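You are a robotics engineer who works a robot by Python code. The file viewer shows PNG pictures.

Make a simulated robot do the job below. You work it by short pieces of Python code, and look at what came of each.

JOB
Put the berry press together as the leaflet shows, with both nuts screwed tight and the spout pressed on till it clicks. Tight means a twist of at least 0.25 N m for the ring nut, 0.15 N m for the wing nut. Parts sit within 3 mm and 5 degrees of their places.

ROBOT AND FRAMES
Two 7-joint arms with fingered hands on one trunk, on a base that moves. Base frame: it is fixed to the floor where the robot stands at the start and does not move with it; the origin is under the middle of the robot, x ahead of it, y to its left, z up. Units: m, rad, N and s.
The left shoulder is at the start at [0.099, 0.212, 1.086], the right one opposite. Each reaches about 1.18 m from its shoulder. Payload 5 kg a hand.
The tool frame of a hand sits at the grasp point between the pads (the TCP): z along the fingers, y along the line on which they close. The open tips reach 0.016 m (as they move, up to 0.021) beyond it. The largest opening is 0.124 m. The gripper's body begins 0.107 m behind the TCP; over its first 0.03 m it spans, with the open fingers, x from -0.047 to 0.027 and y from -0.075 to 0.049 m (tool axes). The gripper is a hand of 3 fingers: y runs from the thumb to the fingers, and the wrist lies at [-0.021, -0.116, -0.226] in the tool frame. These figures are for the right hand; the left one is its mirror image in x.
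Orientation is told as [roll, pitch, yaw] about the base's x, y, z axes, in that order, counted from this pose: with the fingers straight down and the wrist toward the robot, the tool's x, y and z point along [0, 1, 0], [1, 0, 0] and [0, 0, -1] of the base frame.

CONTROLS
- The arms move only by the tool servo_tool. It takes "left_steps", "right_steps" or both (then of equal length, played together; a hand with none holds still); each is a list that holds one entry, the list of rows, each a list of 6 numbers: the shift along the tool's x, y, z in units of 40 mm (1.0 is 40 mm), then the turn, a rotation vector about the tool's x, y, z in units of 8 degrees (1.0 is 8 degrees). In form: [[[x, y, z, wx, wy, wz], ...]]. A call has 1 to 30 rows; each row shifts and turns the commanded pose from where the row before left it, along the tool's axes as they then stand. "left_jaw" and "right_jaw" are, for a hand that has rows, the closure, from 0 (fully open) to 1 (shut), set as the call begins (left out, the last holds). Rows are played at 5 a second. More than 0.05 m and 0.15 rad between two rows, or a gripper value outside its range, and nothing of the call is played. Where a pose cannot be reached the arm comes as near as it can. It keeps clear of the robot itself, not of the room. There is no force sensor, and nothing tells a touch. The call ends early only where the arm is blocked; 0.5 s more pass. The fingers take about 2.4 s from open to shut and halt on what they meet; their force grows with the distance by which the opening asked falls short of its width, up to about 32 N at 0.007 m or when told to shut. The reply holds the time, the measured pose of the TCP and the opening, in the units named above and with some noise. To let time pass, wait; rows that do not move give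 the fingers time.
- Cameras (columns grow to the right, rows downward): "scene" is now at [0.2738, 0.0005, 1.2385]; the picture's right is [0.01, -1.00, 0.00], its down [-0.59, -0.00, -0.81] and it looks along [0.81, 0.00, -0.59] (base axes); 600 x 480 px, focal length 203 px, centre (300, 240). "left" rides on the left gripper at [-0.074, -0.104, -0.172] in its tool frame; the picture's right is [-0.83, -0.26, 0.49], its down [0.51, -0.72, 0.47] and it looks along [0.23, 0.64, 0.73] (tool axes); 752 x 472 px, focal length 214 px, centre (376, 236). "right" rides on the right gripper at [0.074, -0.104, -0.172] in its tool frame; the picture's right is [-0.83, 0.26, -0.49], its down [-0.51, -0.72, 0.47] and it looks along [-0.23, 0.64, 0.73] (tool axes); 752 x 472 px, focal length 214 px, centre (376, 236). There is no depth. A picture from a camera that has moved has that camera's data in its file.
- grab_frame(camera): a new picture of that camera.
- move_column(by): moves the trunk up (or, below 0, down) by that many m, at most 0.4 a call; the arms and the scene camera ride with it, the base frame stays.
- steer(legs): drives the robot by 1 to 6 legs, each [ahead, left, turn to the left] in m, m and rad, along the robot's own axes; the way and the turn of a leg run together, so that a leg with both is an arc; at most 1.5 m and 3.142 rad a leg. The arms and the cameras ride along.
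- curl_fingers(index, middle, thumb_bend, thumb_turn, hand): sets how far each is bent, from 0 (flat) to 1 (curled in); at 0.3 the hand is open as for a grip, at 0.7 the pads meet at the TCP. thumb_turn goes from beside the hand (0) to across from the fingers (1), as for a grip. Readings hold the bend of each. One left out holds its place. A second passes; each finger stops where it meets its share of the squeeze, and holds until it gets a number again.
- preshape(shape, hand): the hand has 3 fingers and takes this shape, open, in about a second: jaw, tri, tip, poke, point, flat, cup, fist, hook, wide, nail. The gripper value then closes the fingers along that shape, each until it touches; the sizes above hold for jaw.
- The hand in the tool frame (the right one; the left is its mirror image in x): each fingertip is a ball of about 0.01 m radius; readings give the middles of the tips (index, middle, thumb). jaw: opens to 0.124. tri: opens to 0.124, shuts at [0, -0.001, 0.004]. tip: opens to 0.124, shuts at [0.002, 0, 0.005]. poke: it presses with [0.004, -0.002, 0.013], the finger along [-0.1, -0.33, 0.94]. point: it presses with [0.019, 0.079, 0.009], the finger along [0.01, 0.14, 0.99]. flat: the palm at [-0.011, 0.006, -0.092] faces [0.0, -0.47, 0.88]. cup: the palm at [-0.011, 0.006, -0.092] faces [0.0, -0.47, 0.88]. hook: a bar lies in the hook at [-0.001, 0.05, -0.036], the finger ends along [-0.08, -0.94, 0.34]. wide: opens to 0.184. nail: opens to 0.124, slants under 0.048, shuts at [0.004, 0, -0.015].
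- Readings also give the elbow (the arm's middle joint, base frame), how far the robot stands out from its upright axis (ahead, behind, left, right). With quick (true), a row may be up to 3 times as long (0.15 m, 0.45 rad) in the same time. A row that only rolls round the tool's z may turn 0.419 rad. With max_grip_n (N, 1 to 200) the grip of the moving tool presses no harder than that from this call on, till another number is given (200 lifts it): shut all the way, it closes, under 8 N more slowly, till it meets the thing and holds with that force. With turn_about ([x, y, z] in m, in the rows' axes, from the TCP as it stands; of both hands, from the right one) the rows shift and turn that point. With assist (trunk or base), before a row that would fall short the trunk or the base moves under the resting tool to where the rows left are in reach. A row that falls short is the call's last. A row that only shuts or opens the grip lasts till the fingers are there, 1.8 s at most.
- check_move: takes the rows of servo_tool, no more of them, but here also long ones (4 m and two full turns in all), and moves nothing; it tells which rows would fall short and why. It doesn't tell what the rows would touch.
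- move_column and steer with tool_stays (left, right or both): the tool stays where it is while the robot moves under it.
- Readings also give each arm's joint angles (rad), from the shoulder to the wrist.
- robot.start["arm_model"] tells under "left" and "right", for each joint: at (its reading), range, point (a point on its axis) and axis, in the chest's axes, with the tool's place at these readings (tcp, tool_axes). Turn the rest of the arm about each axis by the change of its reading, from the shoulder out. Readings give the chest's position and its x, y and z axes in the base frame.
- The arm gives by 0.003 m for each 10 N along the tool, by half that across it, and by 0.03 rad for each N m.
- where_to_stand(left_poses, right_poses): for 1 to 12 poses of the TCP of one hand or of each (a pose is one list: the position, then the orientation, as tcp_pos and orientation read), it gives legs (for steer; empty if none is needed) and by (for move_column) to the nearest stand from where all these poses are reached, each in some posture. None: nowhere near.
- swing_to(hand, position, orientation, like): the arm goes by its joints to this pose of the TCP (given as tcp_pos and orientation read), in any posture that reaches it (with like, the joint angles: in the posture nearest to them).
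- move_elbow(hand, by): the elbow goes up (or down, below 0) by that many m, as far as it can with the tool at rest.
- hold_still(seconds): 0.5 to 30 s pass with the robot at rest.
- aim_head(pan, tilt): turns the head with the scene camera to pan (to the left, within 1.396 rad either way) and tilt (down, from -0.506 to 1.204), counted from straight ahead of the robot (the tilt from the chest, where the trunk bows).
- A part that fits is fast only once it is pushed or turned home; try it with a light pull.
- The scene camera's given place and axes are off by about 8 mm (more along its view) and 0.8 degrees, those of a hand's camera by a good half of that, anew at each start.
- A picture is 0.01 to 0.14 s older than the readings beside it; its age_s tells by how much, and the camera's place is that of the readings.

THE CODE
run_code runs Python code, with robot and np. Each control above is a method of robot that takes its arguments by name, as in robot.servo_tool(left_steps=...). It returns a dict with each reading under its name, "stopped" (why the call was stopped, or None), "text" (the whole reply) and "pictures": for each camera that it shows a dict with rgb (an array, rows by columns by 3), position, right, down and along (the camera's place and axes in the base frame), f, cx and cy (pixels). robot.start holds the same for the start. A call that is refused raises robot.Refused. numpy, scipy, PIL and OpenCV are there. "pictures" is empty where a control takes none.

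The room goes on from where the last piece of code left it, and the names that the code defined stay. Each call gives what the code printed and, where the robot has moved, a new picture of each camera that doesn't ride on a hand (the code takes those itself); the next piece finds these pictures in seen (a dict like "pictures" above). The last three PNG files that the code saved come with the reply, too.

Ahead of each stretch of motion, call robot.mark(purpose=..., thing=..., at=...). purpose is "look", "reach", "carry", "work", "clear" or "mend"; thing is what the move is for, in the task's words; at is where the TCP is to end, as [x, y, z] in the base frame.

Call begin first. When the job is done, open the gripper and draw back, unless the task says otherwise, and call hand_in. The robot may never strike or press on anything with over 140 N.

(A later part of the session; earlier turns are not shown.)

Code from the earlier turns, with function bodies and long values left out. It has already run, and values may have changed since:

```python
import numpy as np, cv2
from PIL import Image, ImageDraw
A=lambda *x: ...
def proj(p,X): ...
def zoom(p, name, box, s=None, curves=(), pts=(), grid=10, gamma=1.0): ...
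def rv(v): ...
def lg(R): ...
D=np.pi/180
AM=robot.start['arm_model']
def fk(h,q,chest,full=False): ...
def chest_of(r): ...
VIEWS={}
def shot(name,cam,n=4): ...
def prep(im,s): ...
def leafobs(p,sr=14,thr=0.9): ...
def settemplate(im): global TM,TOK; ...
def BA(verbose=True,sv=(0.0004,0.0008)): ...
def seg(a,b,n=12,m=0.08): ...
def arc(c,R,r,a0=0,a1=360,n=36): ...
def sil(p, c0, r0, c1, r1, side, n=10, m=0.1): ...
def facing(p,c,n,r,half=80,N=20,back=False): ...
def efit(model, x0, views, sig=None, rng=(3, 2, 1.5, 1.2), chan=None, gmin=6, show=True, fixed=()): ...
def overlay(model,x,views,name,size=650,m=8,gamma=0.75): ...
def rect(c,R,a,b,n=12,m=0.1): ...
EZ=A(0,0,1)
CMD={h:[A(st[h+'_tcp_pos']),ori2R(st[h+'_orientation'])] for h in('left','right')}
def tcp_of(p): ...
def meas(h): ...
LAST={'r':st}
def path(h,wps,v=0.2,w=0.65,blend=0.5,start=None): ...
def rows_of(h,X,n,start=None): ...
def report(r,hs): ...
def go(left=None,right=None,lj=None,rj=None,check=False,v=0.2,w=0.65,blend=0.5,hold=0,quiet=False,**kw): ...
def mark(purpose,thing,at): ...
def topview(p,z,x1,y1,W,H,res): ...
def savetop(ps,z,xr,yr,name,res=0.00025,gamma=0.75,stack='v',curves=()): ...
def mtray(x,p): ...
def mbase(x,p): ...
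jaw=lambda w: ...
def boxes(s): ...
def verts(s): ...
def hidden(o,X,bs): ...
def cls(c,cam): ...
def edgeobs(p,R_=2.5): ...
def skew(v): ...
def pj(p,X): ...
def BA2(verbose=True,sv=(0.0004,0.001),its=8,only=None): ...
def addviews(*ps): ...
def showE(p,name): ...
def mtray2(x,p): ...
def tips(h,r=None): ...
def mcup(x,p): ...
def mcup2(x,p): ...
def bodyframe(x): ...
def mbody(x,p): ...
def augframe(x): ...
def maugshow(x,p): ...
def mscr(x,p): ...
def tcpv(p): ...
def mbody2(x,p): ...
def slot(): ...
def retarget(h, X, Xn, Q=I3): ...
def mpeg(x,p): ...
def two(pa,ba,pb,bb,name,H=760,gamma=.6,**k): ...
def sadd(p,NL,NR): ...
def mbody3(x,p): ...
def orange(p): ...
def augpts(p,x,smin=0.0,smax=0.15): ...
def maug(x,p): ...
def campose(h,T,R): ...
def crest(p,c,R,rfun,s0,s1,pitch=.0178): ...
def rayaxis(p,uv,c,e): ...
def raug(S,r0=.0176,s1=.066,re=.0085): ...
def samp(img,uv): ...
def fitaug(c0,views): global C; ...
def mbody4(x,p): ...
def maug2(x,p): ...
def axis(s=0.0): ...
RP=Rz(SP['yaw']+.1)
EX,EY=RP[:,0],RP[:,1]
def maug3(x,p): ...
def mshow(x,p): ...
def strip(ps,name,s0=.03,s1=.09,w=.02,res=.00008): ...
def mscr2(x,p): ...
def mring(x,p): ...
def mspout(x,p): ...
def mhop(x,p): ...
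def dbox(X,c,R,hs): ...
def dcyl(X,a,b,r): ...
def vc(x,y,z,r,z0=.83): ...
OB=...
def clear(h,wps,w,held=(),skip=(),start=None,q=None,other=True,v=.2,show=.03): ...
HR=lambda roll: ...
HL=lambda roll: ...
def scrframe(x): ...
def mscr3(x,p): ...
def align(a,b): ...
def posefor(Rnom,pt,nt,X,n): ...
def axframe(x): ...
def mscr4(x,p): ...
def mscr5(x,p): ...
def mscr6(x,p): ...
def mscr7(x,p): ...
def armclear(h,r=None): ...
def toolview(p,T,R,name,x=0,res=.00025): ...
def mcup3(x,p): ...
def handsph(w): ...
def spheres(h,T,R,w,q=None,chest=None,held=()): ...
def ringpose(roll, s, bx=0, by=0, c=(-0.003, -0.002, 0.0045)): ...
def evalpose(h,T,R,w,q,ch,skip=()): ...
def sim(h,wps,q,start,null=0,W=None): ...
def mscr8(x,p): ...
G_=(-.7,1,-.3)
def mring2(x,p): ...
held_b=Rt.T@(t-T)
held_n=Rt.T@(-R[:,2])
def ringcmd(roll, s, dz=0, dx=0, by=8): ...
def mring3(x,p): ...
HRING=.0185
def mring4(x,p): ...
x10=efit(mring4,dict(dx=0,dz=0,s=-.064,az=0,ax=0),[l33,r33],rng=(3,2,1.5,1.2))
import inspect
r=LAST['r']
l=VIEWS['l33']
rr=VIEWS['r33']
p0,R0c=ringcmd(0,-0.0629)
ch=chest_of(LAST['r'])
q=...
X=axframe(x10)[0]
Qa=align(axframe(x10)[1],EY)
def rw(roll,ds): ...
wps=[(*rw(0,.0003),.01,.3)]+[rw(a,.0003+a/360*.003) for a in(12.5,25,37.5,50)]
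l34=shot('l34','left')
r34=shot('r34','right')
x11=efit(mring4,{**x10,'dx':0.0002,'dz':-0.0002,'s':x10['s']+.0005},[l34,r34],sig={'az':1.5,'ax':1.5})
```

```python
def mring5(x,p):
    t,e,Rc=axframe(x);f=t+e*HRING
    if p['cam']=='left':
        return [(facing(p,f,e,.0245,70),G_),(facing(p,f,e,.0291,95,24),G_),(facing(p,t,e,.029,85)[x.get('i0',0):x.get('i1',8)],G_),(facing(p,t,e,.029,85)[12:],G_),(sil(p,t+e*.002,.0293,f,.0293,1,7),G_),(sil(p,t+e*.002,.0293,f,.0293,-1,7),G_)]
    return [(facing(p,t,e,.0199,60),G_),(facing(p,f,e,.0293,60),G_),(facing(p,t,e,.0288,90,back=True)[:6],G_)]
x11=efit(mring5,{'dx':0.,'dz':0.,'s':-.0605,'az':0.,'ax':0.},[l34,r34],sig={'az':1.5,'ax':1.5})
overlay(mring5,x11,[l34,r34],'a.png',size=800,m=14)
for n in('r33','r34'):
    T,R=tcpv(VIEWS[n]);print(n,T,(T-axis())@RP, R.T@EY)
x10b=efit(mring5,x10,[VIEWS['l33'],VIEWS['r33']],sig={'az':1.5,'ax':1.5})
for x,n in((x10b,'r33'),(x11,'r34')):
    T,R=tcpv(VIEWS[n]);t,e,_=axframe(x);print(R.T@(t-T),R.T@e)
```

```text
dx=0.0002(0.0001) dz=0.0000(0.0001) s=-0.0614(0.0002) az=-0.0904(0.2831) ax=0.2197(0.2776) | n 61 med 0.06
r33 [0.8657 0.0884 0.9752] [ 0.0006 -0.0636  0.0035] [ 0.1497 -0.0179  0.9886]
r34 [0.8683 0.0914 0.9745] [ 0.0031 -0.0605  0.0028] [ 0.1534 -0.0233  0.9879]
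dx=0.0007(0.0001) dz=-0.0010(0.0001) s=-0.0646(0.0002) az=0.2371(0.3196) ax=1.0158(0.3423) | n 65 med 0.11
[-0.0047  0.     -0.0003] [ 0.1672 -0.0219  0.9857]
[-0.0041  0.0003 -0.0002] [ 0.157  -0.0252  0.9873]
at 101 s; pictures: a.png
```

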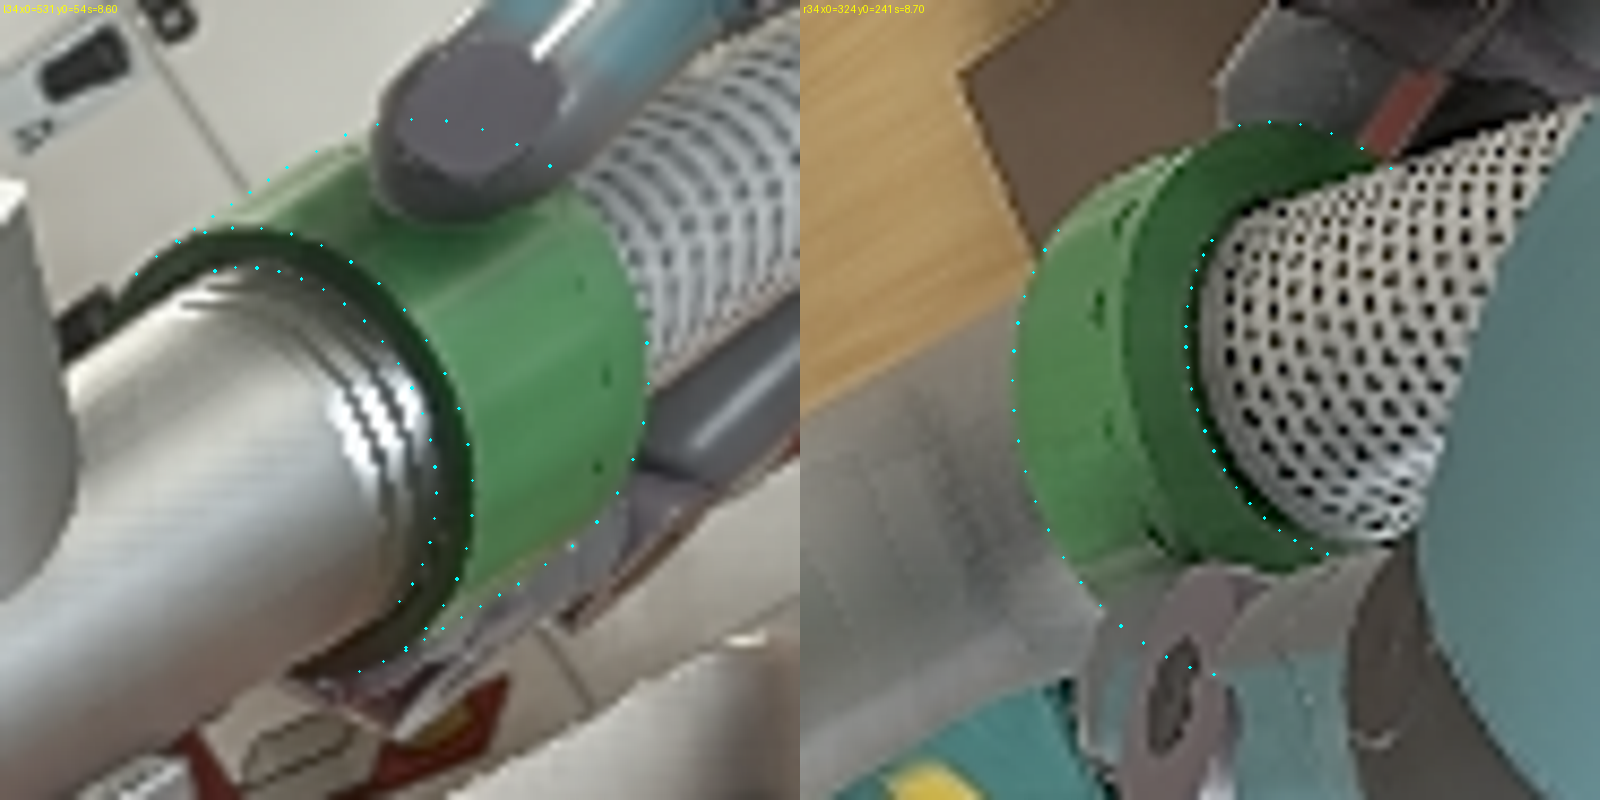

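```python
p,R=CMD['right']
go(right=[(p+EY*.0035,R,.01,.3)],blend=.1)
l35=shot('l35','left');r35=shot('r35','right');addviews(l35,r35)
x12=efit(mring5,x11,[l35,r35],sig={'az':1.5,'ax':1.5})
overlay(mring5,x12,[l35,r35],'a.png',size=800,m=14)
T,R=tcpv(r35);print((T-axis())@RP,(CMD['right'][0]-axis())@RP)
```

```text
right tcp [0.8679 0.0927 0.974 ] err mm [-1.2 -1.1 -0.6] deg [-0.    0.14 -0.14] w 0.0475 elbow [ 0.5  -0.46  1.03] q [ 2.03  0.62 -1.35  1.59 -1.46  0.74 -1.15] t 101.5
scene [ 10.8   0.3 -15.  -11.4  -3.1   4. ] +- [0.6 0.5 0.5 0.7 0.8 0.5]
left [ 1.5 -3.6  2.1 -6.6 -3.7  2.2] +- [0.2 0.2 0.3 0.3 0.3 0.3]
right [-1.1 -0.2  5.8 -2.  -4.1 -0.4] +- [0.1 0.2 0.2 0.3 0.3 0.3]
l35 55 0.03 35 0.24 [-0.1 -0.8  0.   0.5 -0.   0.2]
r35 72 0.07 50 0.10 [-0.1  0.3  0.2  1.3 -1.3 -0.6]
{'x': np.float64(0.8632), 'y': np.float64(0.0665), 'yaw': np.float64(-3.3267), 'zt': np.float64(0.8442), 'mz': np.float64(0.8353), 'cz': np.float64(0.9417)}
dx=-0.0002(0.0001) dz=0.0001(0.0001) s=-0.0595(0.0002) az=0.1421(0.2905) ax=0.2261(0.2741) | n 59 med 0.06
[ 0.0028 -0.0587  0.0029] [ 0.0037 -0.0581  0.003 ]
at 102 s; pictures: scene, a.png
```

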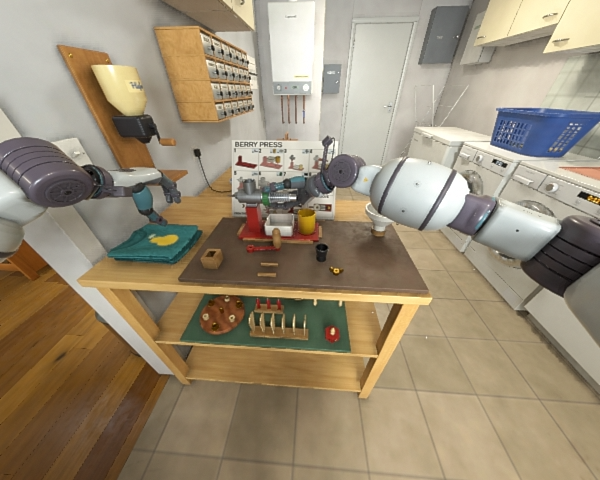

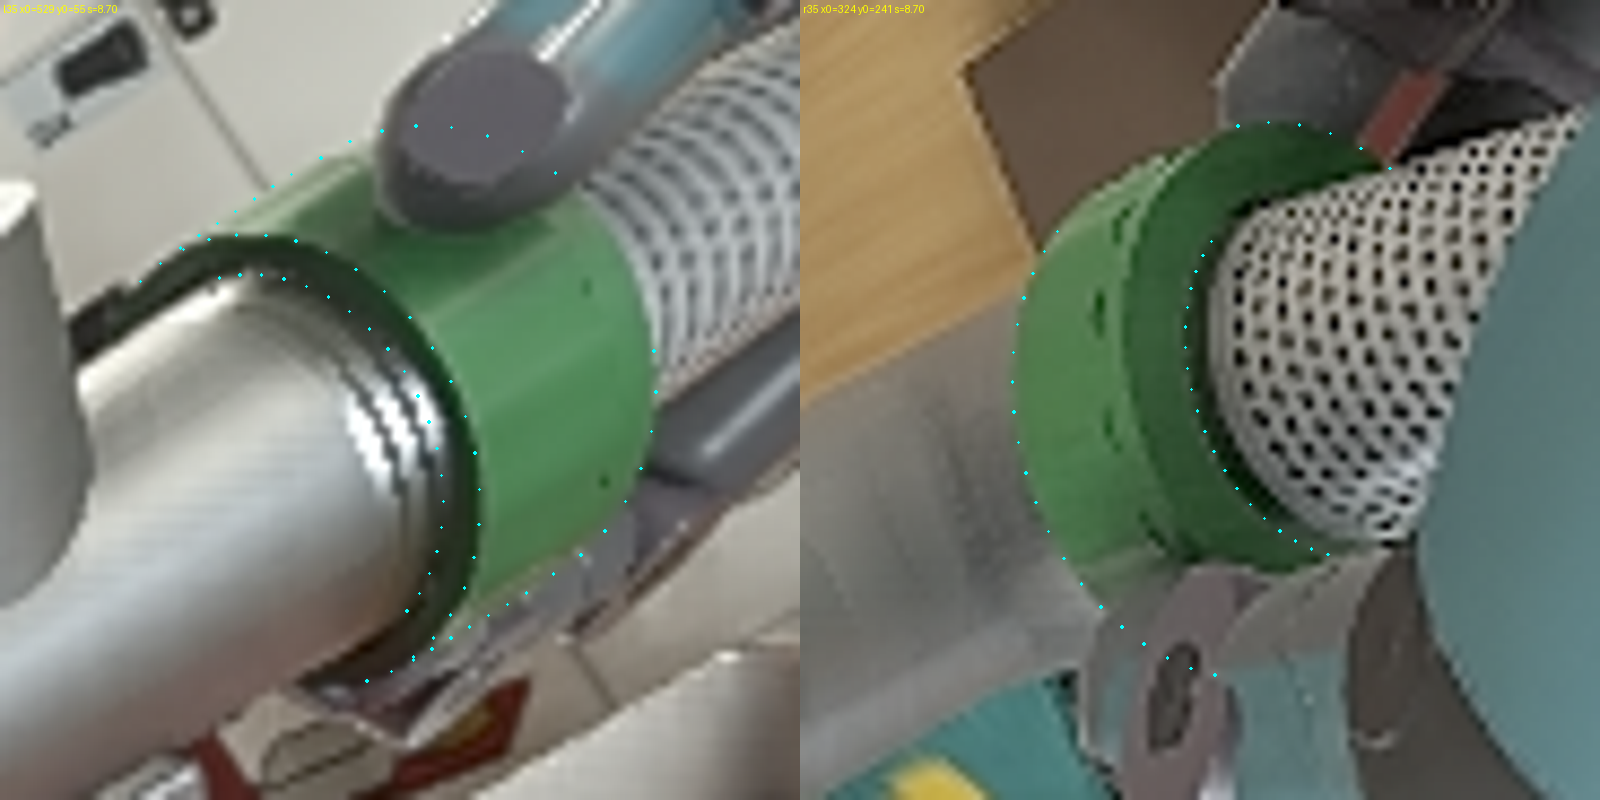

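```python
p,R=CMD['right']
go(right=[(p+EY*.0025,R,.01,.3)],blend=.1)
l36=shot('l36','left');r36=shot('r36','right');addviews(l36,r36)
x13=efit(mring5,x12,[l36,r36],sig={'az':1.5,'ax':1.5})
overlay(mring5,x13,[l36,r36],'a.png',size=800,m=14)
T,R=tcpv(r36);print((T-axis())@RP,(CMD['right'][0]-axis())@RP)
```

```text
right tcp [0.8685 0.0927 0.9753] err mm [-0.6 -3.6  0.7] deg [ 0.16  0.11 -0.21] w 0.0479 elbow [ 0.5  -0.46  1.02] q [ 2.03  0.62 -1.35  1.59 -1.46  0.74 -1.15] t 102.2
scene [ 10.8   0.3 -14.9 -11.3  -3.    4. ] +- [0.6 0.5 0.5 0.7 0.8 0.5]
left [ 1.6 -3.7  2.3 -6.5 -3.6  2.2] +- [0.2 0.2 0.3 0.3 0.3 0.3]
right [-1.1 -0.3  6.  -2.  -4.  -0.4] +- [0.1 0.2 0.2 0.2 0.3 0.3]
l36 55 0.03 37 0.15 [ 0.6  0.1  0.2  0.  -0.9  0.1]
r36 72 0.06 44 0.09 [ 0.2  0.9 -0.6 -0.7  0.2  0.5]
{'x': np.float64(0.8634), 'y': np.float64(0.0665), 'yaw': np.float64(-3.3192), 'zt': np.float64(0.8442), 'mz': np.float64(0.8352), 'cz': np.float64(0.9416)}
dx=-0.0001(0.0001) dz=0.0004(0.0002) s=-0.0595(0.0002) az=0.4408(0.3194) ax=-0.0848(0.3112) | n 53 med 0.07
[ 0.0032 -0.0583  0.0031] [ 0.0036 -0.0555  0.003 ]
at 102 s; pictures: scene, a.png
```

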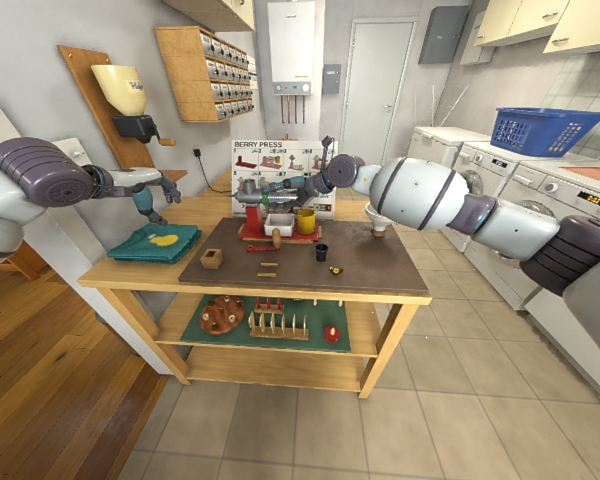

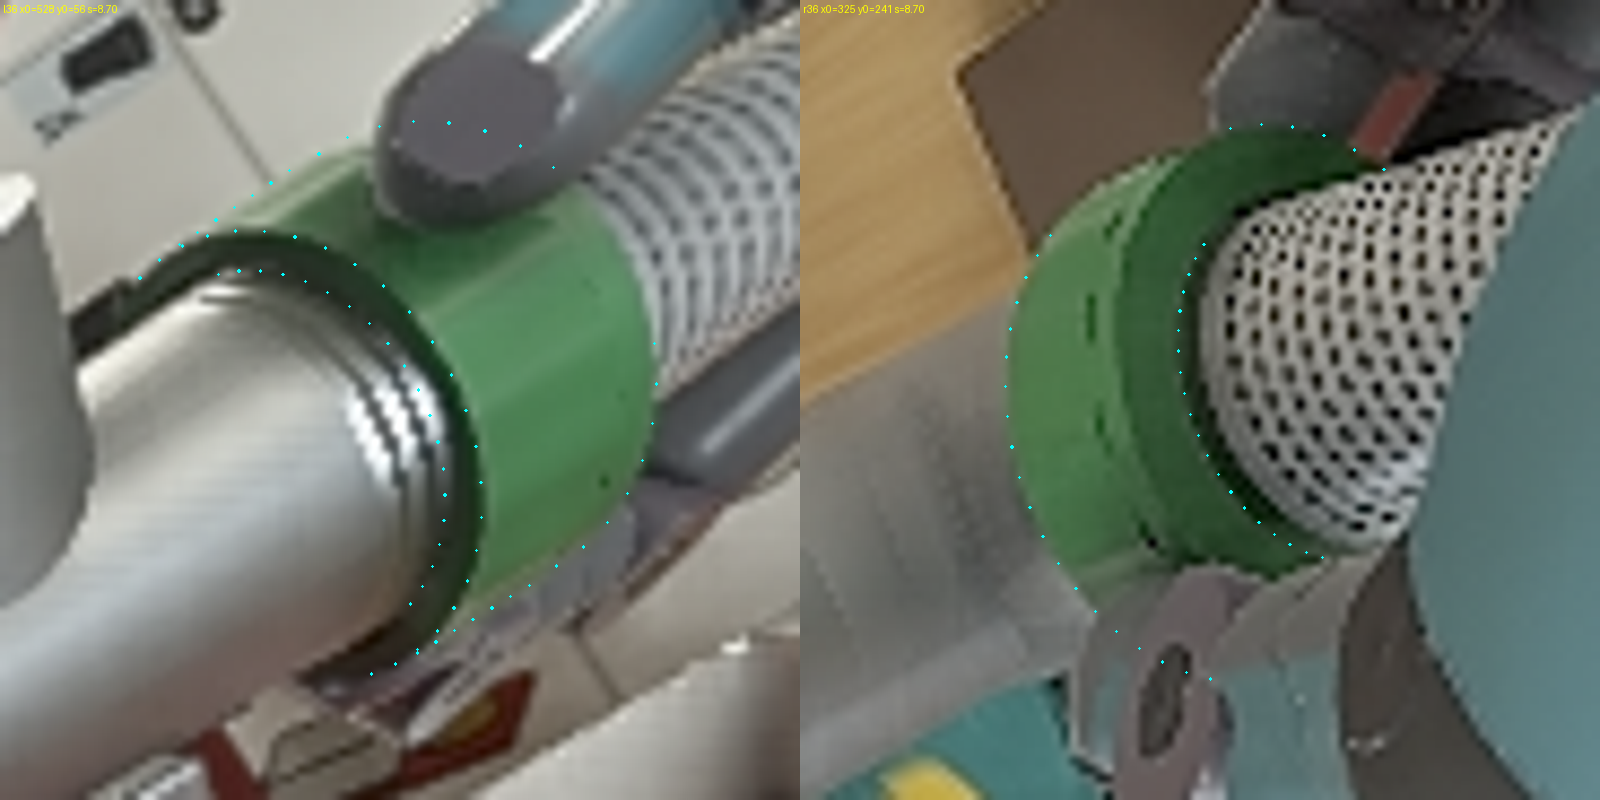

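```python
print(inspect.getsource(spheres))
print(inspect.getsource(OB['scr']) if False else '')
ch=chest_of(LAST['r']);q0=A(LAST['r']['right_joint angles'])
for by,bx in((15,0),(22,0),(22,-8),(28,0)):
    print('by',by,'bx',bx)
    q=q0.copy();rows=[]
    for roll in list(range(50,-75,-10)):
        T,R=ringpose(roll,-.052,bx,by);q,e,txt=evalpose('right',T,R,.066,q,ch,skip=('barrel','throat'))
        if roll in(50,0,-20,-30,-40,-50,-60,-70): print(' ',roll,np.round(q,2),round(e,4),txt,np.round(fk('right',q,ch,True)[2][3],2))
    q=q0.copy()
    for roll in (50,60,70,80):
        T,R=ringpose(roll,-.052,bx,by);q,e,txt=evalpose('right',T,R,.066,q,ch,skip=('barrel','throat'))
        if roll>50: print(' ',roll,np.round(q,2),round(e,4),txt)
print(np.round(AM['right']['range'],2))
```

```text
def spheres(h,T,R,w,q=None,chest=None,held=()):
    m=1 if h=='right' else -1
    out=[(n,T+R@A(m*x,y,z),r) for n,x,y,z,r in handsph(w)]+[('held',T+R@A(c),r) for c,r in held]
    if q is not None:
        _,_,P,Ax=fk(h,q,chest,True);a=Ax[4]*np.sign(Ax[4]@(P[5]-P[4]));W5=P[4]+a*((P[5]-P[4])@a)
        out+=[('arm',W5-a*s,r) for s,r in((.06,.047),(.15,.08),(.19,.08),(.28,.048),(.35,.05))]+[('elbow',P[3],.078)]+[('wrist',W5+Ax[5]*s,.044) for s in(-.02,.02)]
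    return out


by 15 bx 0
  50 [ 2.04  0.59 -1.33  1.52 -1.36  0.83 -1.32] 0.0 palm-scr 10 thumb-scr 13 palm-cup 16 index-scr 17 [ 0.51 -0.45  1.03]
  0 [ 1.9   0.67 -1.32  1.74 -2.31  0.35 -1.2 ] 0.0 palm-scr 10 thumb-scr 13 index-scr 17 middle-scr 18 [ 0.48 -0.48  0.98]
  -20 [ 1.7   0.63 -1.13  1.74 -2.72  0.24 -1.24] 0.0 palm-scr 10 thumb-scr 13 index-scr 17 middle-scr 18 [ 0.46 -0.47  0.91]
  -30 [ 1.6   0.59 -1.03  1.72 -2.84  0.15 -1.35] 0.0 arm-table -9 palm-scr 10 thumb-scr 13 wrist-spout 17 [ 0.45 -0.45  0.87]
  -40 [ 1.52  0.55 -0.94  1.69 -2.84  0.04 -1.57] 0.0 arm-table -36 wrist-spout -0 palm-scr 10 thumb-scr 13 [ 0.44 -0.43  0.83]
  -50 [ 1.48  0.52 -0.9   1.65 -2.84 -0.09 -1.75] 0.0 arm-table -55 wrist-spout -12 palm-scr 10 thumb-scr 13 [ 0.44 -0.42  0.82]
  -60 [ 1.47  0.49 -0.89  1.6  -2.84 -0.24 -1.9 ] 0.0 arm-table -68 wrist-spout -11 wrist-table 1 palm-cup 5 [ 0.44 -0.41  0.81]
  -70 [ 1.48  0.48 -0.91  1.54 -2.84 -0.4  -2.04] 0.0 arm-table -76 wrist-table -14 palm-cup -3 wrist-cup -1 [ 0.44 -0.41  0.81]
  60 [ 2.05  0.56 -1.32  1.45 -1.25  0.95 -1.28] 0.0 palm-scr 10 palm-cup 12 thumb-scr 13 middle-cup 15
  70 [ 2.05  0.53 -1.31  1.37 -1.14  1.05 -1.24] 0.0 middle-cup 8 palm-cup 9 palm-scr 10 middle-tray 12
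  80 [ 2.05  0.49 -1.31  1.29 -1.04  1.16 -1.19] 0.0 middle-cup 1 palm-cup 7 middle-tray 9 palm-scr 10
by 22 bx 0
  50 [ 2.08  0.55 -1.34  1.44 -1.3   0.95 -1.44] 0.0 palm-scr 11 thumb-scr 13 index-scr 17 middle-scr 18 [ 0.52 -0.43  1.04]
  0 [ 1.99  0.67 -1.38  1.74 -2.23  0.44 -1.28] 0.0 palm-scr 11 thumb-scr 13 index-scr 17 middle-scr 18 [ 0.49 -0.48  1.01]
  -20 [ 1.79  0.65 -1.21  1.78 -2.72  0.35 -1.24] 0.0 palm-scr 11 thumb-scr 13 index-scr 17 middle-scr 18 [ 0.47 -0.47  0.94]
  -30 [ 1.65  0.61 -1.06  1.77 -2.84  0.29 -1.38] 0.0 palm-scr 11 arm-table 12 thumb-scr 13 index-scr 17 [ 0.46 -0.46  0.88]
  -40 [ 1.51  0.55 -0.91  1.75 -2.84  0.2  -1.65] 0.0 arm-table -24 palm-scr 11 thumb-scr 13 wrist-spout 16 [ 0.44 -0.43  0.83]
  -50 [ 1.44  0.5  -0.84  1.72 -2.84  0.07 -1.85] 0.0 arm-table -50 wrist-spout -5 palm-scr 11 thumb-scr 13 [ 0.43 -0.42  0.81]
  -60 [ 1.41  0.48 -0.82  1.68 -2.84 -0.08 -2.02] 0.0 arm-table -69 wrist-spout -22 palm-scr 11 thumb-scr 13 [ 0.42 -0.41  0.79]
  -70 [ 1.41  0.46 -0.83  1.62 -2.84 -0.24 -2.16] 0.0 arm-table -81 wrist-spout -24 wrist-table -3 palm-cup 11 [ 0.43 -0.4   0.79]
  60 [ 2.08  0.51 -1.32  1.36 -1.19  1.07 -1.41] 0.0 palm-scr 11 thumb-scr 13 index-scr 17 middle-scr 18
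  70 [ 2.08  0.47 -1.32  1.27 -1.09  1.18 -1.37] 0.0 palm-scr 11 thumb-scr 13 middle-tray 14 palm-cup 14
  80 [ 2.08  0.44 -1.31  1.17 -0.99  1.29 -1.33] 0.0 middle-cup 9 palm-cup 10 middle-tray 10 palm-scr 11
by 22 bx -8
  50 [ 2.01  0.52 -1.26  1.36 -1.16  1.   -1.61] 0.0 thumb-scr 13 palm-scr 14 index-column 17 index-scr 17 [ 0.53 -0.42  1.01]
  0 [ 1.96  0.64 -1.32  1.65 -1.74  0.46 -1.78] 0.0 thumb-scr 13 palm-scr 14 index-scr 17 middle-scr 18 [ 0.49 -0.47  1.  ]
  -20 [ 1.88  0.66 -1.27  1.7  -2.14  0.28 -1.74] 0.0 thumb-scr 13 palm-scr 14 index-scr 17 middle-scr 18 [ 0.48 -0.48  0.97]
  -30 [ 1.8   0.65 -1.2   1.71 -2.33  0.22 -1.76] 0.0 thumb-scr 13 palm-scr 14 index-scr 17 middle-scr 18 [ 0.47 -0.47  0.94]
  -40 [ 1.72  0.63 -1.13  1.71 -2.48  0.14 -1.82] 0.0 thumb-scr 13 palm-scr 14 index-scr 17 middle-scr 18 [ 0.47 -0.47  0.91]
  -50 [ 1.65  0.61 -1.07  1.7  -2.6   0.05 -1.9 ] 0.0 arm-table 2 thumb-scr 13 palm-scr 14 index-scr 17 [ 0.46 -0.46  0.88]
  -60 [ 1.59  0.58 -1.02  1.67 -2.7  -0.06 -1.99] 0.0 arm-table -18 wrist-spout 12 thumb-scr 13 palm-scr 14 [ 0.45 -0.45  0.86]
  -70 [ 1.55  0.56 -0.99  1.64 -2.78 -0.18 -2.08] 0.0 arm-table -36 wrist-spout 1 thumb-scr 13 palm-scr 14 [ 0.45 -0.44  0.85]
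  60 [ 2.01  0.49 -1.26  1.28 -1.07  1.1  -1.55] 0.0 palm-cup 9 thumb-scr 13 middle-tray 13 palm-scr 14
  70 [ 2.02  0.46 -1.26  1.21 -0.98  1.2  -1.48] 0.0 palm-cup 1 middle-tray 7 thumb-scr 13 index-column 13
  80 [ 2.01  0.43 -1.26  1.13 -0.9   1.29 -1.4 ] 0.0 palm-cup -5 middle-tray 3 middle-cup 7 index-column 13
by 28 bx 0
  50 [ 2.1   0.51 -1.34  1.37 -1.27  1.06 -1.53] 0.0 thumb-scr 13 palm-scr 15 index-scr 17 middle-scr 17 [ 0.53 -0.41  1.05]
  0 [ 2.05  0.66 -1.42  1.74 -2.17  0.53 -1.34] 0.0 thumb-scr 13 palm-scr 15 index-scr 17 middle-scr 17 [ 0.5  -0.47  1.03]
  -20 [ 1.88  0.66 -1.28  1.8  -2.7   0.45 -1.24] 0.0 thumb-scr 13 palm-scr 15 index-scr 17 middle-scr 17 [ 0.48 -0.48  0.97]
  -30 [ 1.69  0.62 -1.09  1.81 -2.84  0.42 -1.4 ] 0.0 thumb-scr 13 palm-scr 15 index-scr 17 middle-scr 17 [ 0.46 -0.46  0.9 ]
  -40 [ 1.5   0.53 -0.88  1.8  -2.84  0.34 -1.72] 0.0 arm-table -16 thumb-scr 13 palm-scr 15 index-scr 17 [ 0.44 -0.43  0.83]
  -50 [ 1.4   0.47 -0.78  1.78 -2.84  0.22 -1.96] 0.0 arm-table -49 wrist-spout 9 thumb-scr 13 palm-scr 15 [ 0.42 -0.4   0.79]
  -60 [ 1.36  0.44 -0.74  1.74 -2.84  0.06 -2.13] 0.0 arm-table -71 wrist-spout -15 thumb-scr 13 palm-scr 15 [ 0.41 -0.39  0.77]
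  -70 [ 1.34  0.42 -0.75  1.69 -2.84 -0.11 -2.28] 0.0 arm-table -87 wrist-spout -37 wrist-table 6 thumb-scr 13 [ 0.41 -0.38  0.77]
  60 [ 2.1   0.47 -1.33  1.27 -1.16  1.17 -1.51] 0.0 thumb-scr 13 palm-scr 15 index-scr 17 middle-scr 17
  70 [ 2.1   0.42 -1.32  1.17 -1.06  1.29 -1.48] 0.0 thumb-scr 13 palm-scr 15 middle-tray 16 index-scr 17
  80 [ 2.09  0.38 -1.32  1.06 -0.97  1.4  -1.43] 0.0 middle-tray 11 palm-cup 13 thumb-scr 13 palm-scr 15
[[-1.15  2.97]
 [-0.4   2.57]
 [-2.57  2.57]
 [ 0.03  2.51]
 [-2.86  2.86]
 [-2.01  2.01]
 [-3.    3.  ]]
at 102 s; pictures: none, as the robot has not moved
```

```python
X=axis(-.0595)
def rw(d,ds): return retarget('right',X,X+EY*ds,rv(EY*d*D))
back=[rw(-a,-.0012*min(1,a/12)) for a in(13,26,39,52)]
fwd=[rw(-52+a,-.0012+a/360*.003) for a in(13,26,39,52,55)]
go(right=back,blend=.3,w=.7,quiet=True)
l37=shot('l37','left');r37=shot('r37','right')
print(LAST['r']['right_elbow'],LAST['r']['right_fingertips'])
go(right=fwd,blend=.3,w=.7)
l38=shot('l38','left');r38=shot('r38','right');addviews(l37,r37,l38,r38)
x14=efit(mring5,x13,[l37,r37],sig={'az':1.5,'ax':1.5})
x15=efit(mring5,x13,[l38,r38],sig={'az':1.5,'ax':1.5})
overlay(mring5,x15,[l38,r38],'a.png',size=800,m=14)
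for p in(r37,r38):
    T,R=tcpv(p);print((T-axis())@RP)
print((CMD['right'][0]-axis())@RP,LAST['r']['right_fingertips'])
```

```text
[0.4743, -0.4762, 0.9427] [[0.0084, 0.0269, 0.0039], [-0.0159, 0.0325, 0.0037], [0.0123, -0.0259, 0.0018]]
right tcp [0.8751 0.0914 0.9786] err mm [ 5.9 -4.2  4.2] deg [-0.06 -0.47 -0.8 ] w 0.0421 elbow [ 0.51 -0.46  1.05] q [ 2.09  0.62 -1.41  1.56 -1.39  0.73 -1.15] t 106.3
scene [ 11.1   0.3 -14.7 -11.5  -3.4   3.8] +- [0.6 0.5 0.5 0.7 0.8 0.5]
left [ 1.7 -3.7  2.2 -7.  -3.7  2. ] +- [0.2 0.2 0.3 0.3 0.3 0.3]
right [-1.1 -0.1  6.1 -1.8 -4.3 -0.9] +- [0.1 0.2 0.2 0.2 0.3 0.3]
l37 55 0.03 36 0.13 [ 0.3  0.1  0.5 -0.2 -1.  -0.1]
r37 50 0.05 39 0.13 [ 0.9  0.1  0.3  0.2  3.8 -2.3]
l38 55 0.04 40 0.15 [-0.1 -0.1 -0.3  0.8  0.6 -0.3]
r38 74 0.10 46 0.30 [ -1.5   0.6   1.1  -0.4 -14.    2.2]
{'x': np.float64(0.8633), 'y': np.float64(0.0665), 'yaw': np.float64(-3.2963), 'zt': np.float64(0.844), 'mz': np.float64(0.8351), 'cz': np.float64(0.9415)}
dx=-0.0016(0.0002) dz=-0.0002(0.0001) s=-0.0594(0.0002) az=0.7625(0.4513) ax=1.2637(0.3051) | n 53 med 0.18
dx=-0.0022(0.0002) dz=0.0003(0.0002) s=-0.0595(0.0002) az=-0.2683(0.3204) ax=0.2250(0.3686) | n 44 med 0.09
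[ 0.0004 -0.0596  0.0123]
[ 0.0101 -0.0595  0.0083]
[ 0.0039 -0.0563  0.003 ] [[0.009, 0.0271, 0.0043], [-0.0157, 0.0329, 0.0045], [0.01, -0.0272, 0.0021]]
at 106 s; pictures: scene, a.png
```

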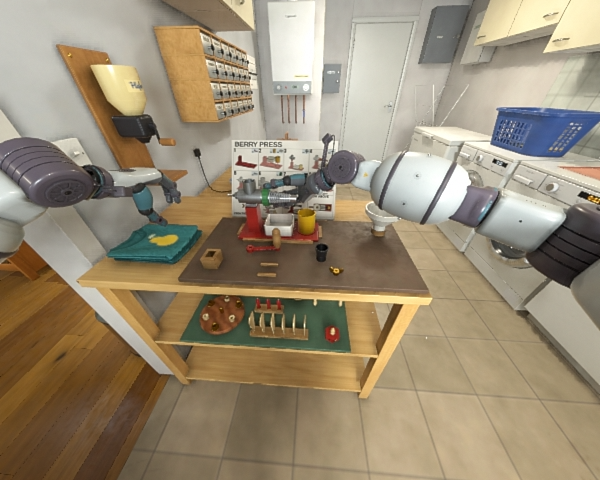

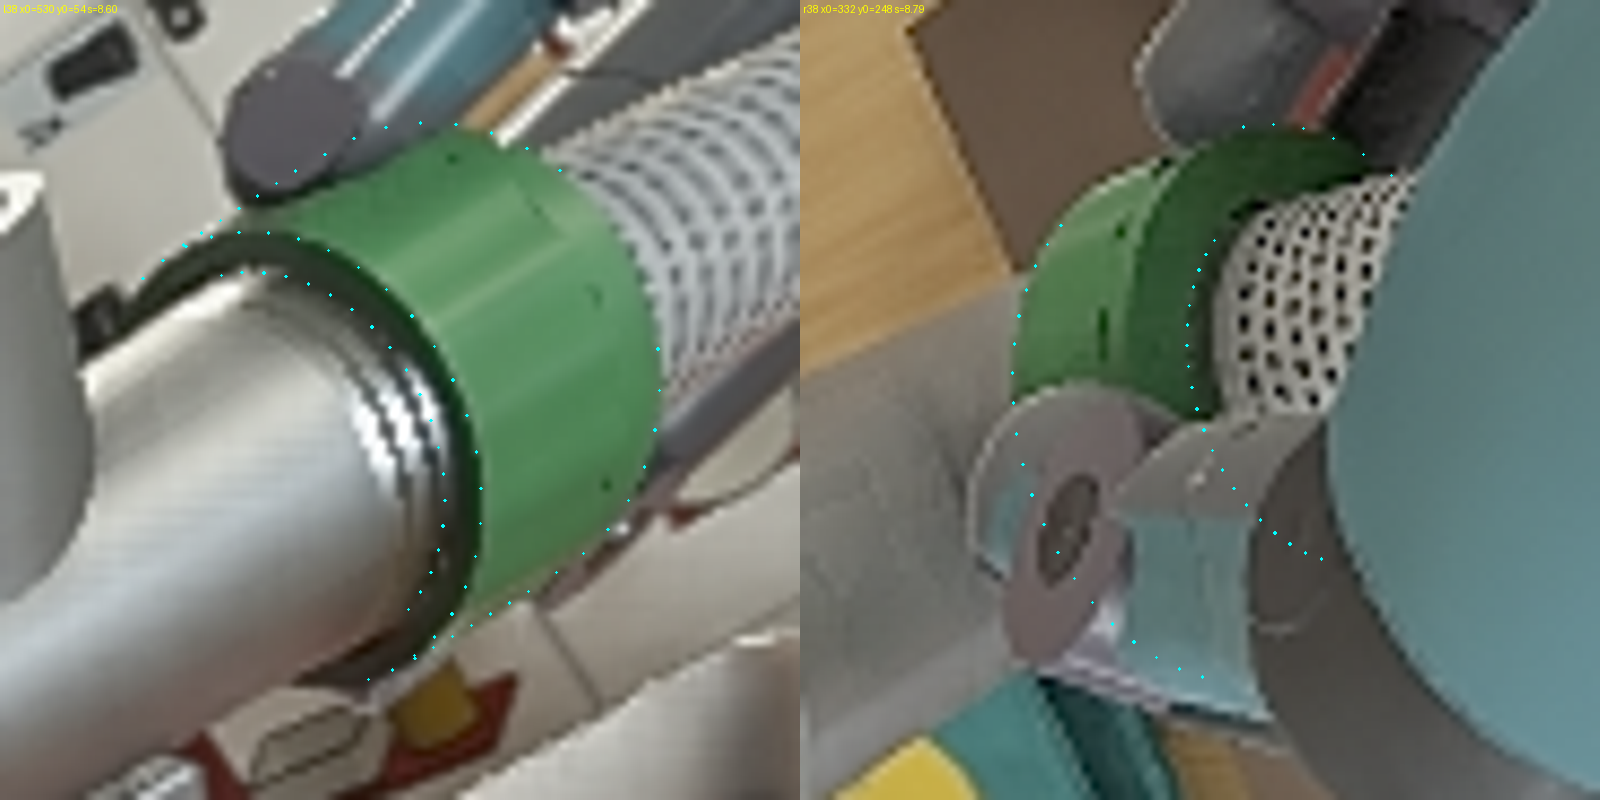

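```python
ims=[]
for n in('l33','l34','l36','l37','l38'):
    ims.append(np.asarray(zoom(VIEWS[n],'a.png',(530,45,630,145),s=6,gamma=.7,grid=0)))
Image.fromarray(np.vstack([np.hstack(ims[:3]),np.hstack(ims[3:]+[ims[0]*0])])).save('a.png')
ims=[]
for n in('r33','r34','r36','r37','r38'):
    ims.append(np.asarray(zoom(VIEWS[n],'b.png',(310,220,450,360),s=4.3,gamma=.7,grid=0)))
Image.fromarray(np.vstack([np.hstack(ims[:3]),np.hstack(ims[3:]+[ims[0]*0])])).save('b.png')
print(LAST['r']['text'])
```

```text
a.png box (530, 45, 630, 145) scale 6
a.png box (530, 45, 630, 145) scale 6
a.png box (530, 45, 630, 145) scale 6
a.png box (530, 45, 630, 145) scale 6
a.png box (530, 45, 630, 145) scale 6
b.png box (310, 220, 450, 360) scale 4.3
b.png box (310, 220, 450, 360) scale 4.3
b.png box (310, 220, 450, 360) scale 4.3
b.png box (310, 220, 450, 360) scale 4.3
b.png box (310, 220, 450, 360) scale 4.3
clock: 106.3
left_tcp_pos: [0.7811, 0.3724, 0.9687]
left_orientation: [0.003, -0.381, -0.062]
left_gripper_width: 0.0614
left_shape: jaw
left_bend: [0.5, 0.5, 0.5, 1.0]
left_fingertips: [[-0.0079, 0.0414, 0.0056], [0.0149, 0.0404, 0.0044], [0.0004, -0.0424, 0.0028]]
left_joint angles: [1.51, 1.236, -0.646, 2.075, 0.86, -1.082, 0.724]
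left_elbow: [0.2533, 0.658, 0.9948]
right_tcp_pos: [0.8754, 0.0919, 0.9763]
right_orientation: [1.378, 0.915, -0.106]
right_gripper_width: 0.0421
right_shape: jaw
right_bend: [0.6, 0.55, 0.56, 0.97]
right_fingertips: [[0.009, 0.0271, 0.0043], [-0.0157, 0.0329, 0.0045], [0.01, -0.0272, 0.0021]]
right_joint angles: [2.087, 0.618, -1.41, 1.564, -1.389, 0.73, -1.152]
right_elbow: [0.506, -0.4596, 1.0457]
right joints allow a turn about the tool's z of: [5.934, -3.665]
trunk travel left (down, up): [-0.273, 0.29]
robot x, y, heading: [-0.0005, 0.0014, 0.0]
stands out: [0.933, 0.297, 0.748, 0.547]
chest position: [0.0836, -0.0005, 1.0984]
chest axes: [[0.8071, 0.0007, -0.5904], [-0.0005, 1.0, 0.0005], [0.5904, -0.0001, 0.8071]]
head pan, tilt: [0.007, 0.628]
at 106 s; pictures: a.png, b.png
```

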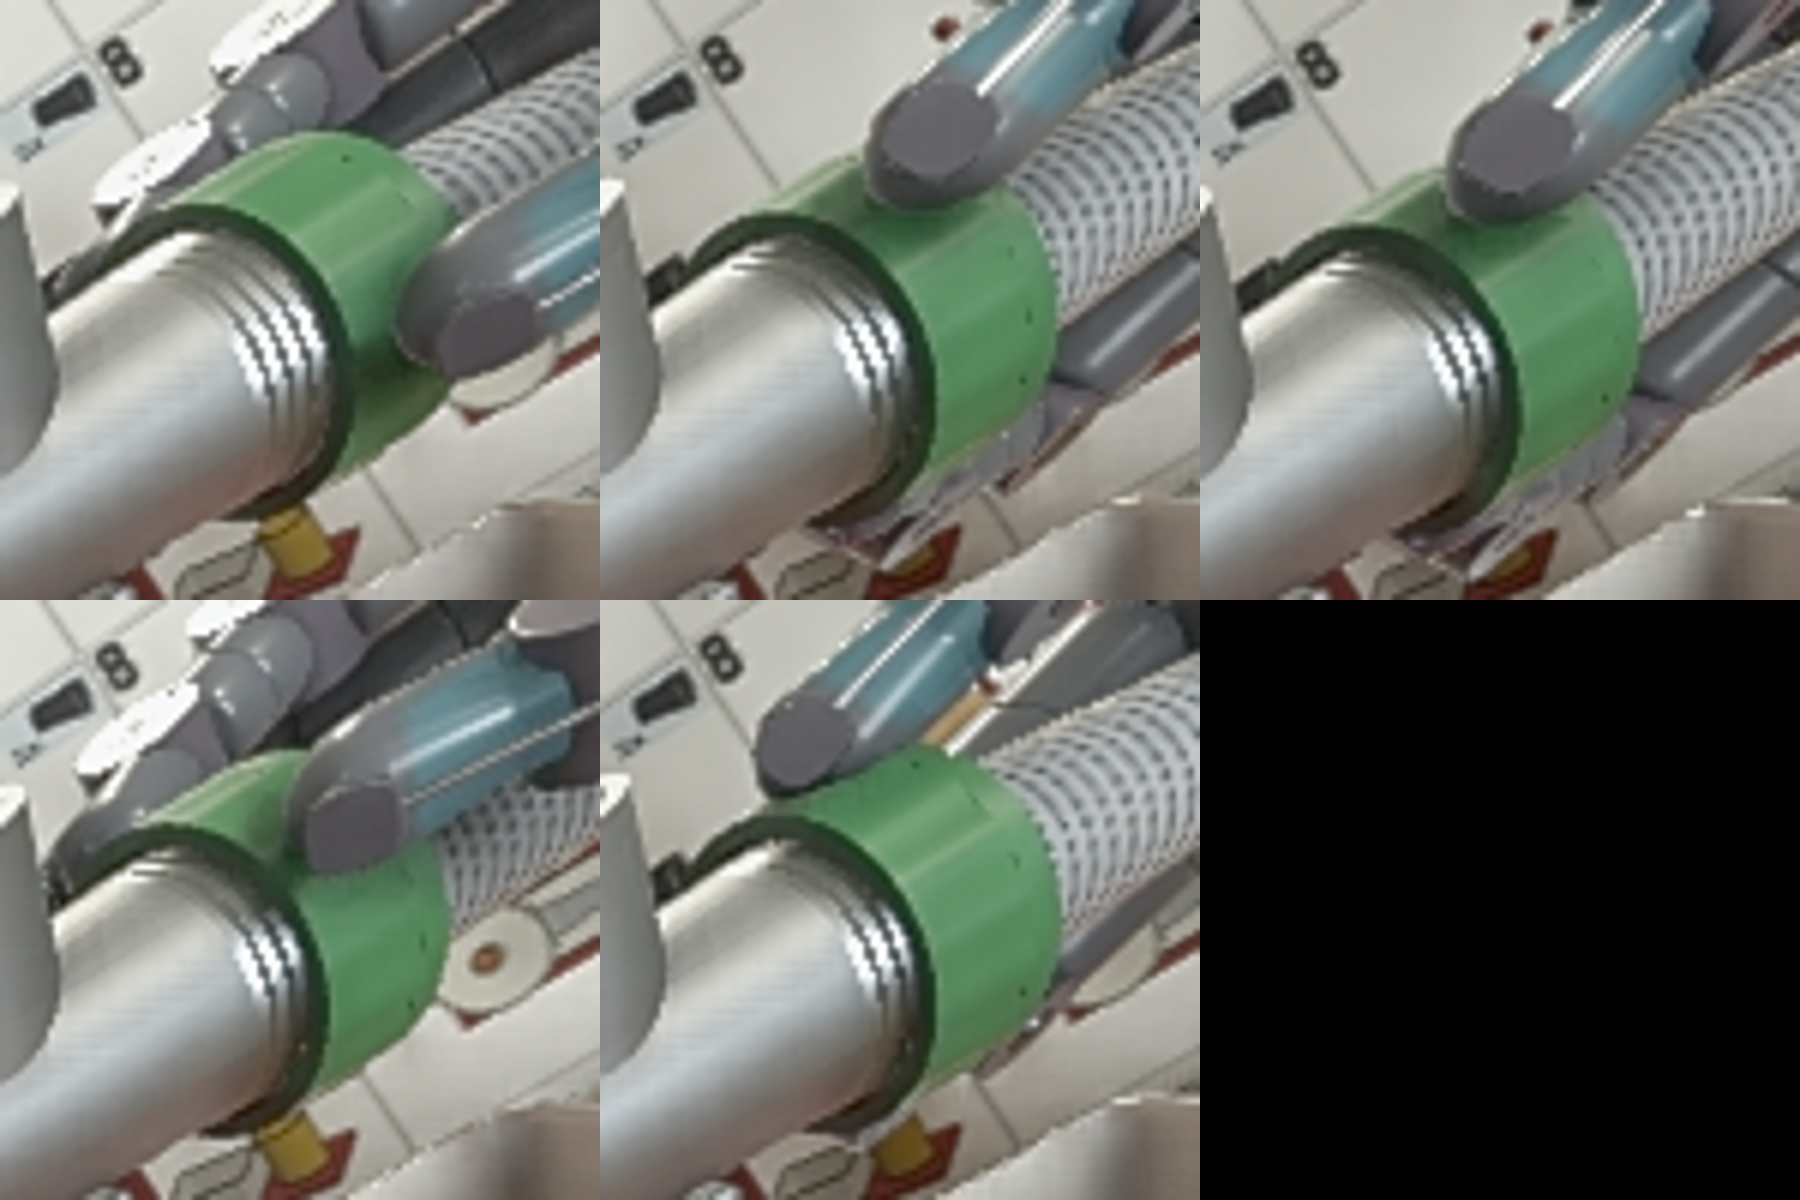

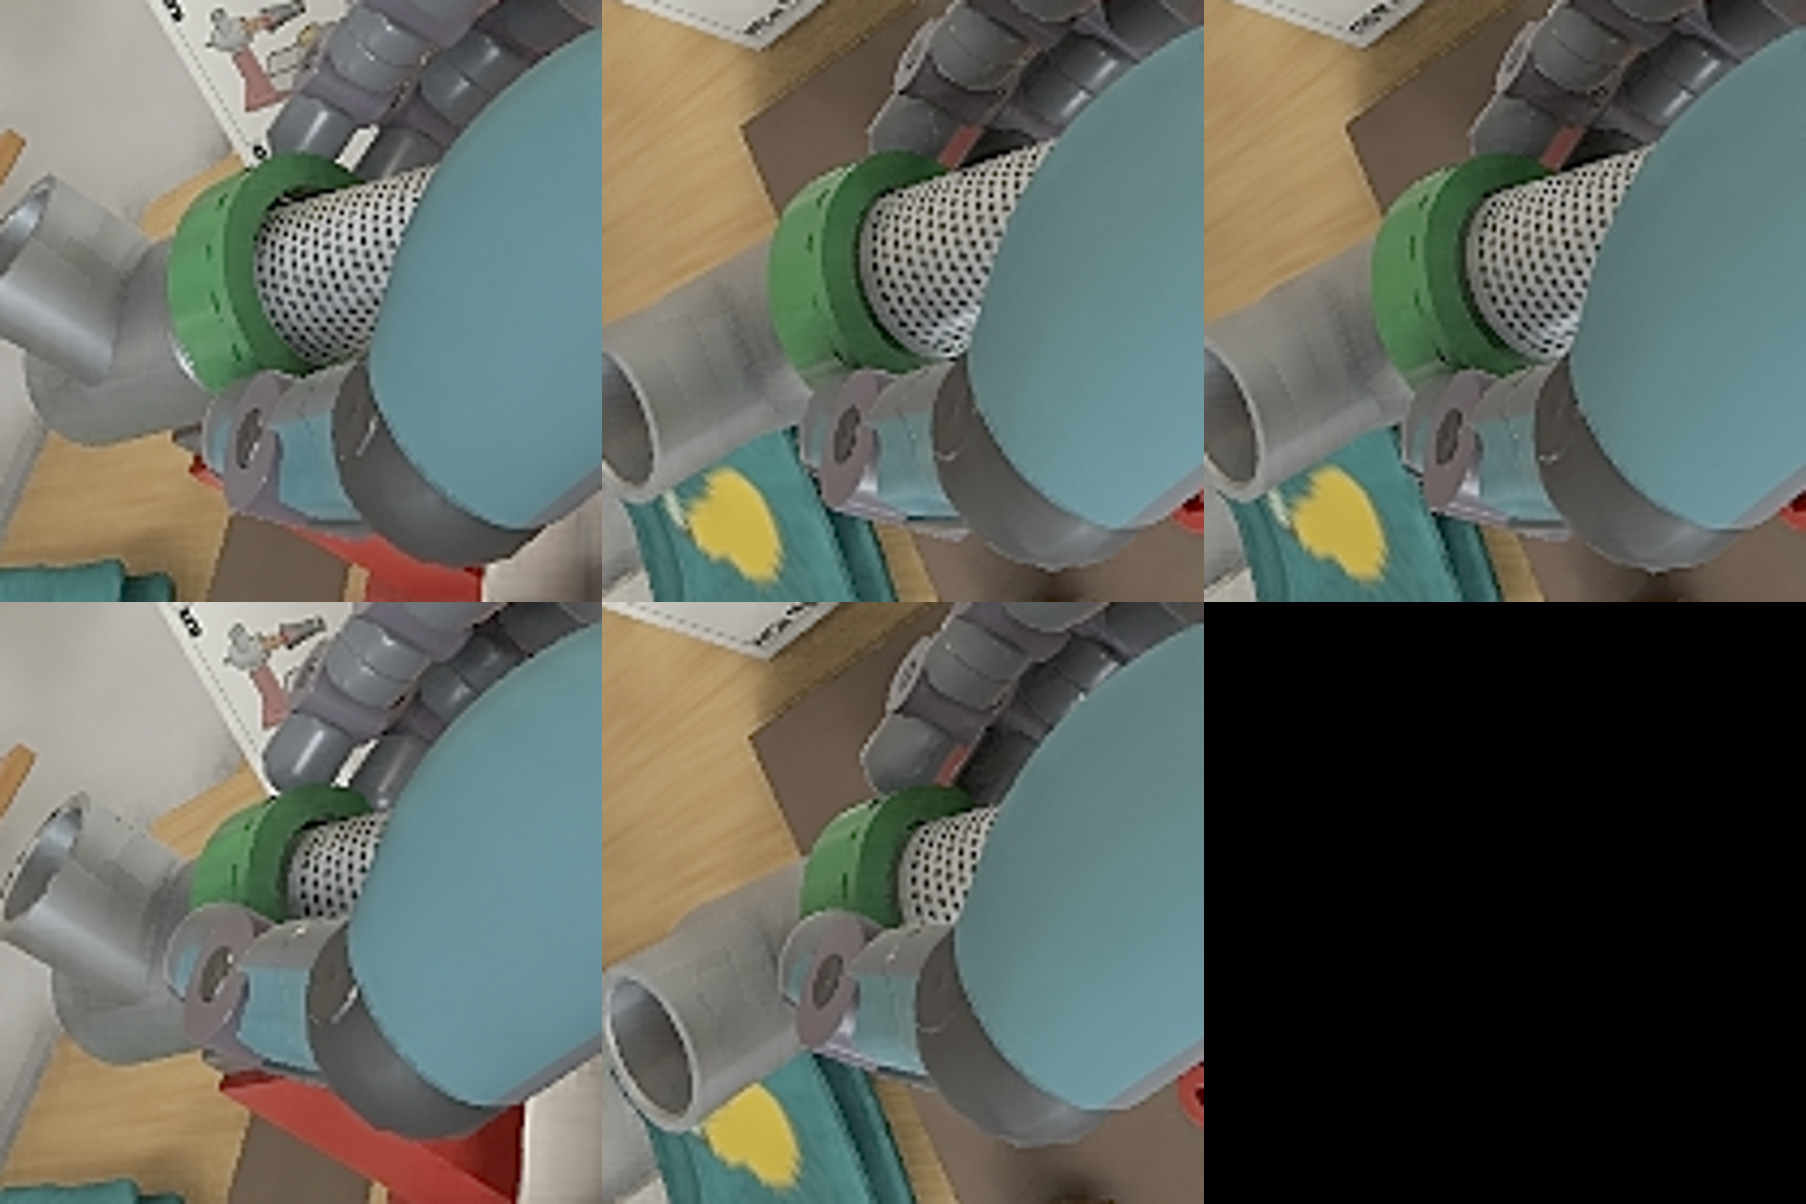

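```python
def unroll(p,r,s0,s1,a0=-30,a1=120,ds=.0001,da=1.):
    ss=np.arange(s0,s1,ds);aa=np.arange(a0,a1,da)*D
    X=axis()+ss[None,:,None]*EY+r*(-np.cos(aa)[:,None,None]*EX+np.sin(aa)[:,None,None]*EZ)
    return samp(p['rgb'],proj(p,X)),ss,aa/D
def edges(p):
    im,ss,aa=unroll(p,.0236,-.046,-.026,-10,70)
    g=im.mean(2);pr=g.mean(0)
    return ss,pr
import matplotlib
```

```text
Traceback (most recent call last):
  File "code82", line 9, in <module>
    import matplotlib
ModuleNotFoundError: No module named 'matplotlib'
at 106 s; pictures: none, as the robot has not moved
```

```python
def rollview(names,file='a.png'):
    ims=[]
    for n in names:
        p=VIEWS[n]
        a,ss,aa=unroll(p,.0236,-.050,-.026,-10,90,ds=.0001,da=.25)
        b,s2,_=unroll(p,.0292,-.064,-.034,-10,90,ds=.0001,da=.25)
        im=np.hstack([b,a*0,a][::2]);im=255*(np.clip(im,0,255)/255)**.7
        I=Image.fromarray(im.astype(np.uint8));d=ImageDraw.Draw(I)
        for k in range(0,300,20): d.line([(k,0),(k,6)],fill=(255,255,0));d.text((k,8),str(-64+k//10),fill=(255,255,0))
        for k in range(0,240,20): d.line([(300+k,0),(300+k,6)],fill=(255,0,0));d.text((300+k,8),str(-50+k//10),fill=(255,0,0))
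        d.text((3,380),n,fill=(255,255,255));ims.append(np.asarray(I))
        # front edge of nut (outer) and ridge place
        g=(b[...,1]-b[...,0])[80:220];g=b[60:200].mean(2).mean(0);dg=np.convolve(g,[1]*6+[-1]*6,'same');j=200+dg[200:-10].argmin()
        gg=a[100:220].mean(2).mean(0);gg=gg-cv2.GaussianBlur(gg[None],(0,0),14)[0];m=(ss>-.039)&(ss<-.0325);ph=np.angle((gg[m]*np.exp(2j*np.pi*ss[m]/.0028)).sum())/2/np.pi*2.8
        print(n,'front %.2f'%(s2[j]*1000),'ridge phase %.2f'%ph)
    ims+=[ims[0]*0]*(-len(ims)%3)
    Image.fromarray(np.vstack([np.hstack(ims[i:i+3]) for i in range(0,len(ims),3)])).save(file)
rollview(['l33','l34','l35','l36','l37','l38'])
```

```text
l33 front -37.40 ridge phase 0.19
l34 front -37.50 ridge phase -0.07
l35 front -37.20 ridge phase 0.36
l36 front -37.30 ridge phase 0.26
l37 front -35.60 ridge phase -0.93
l38 front -35.60 ridge phase -0.95
at 106 s; pictures: a.png
```

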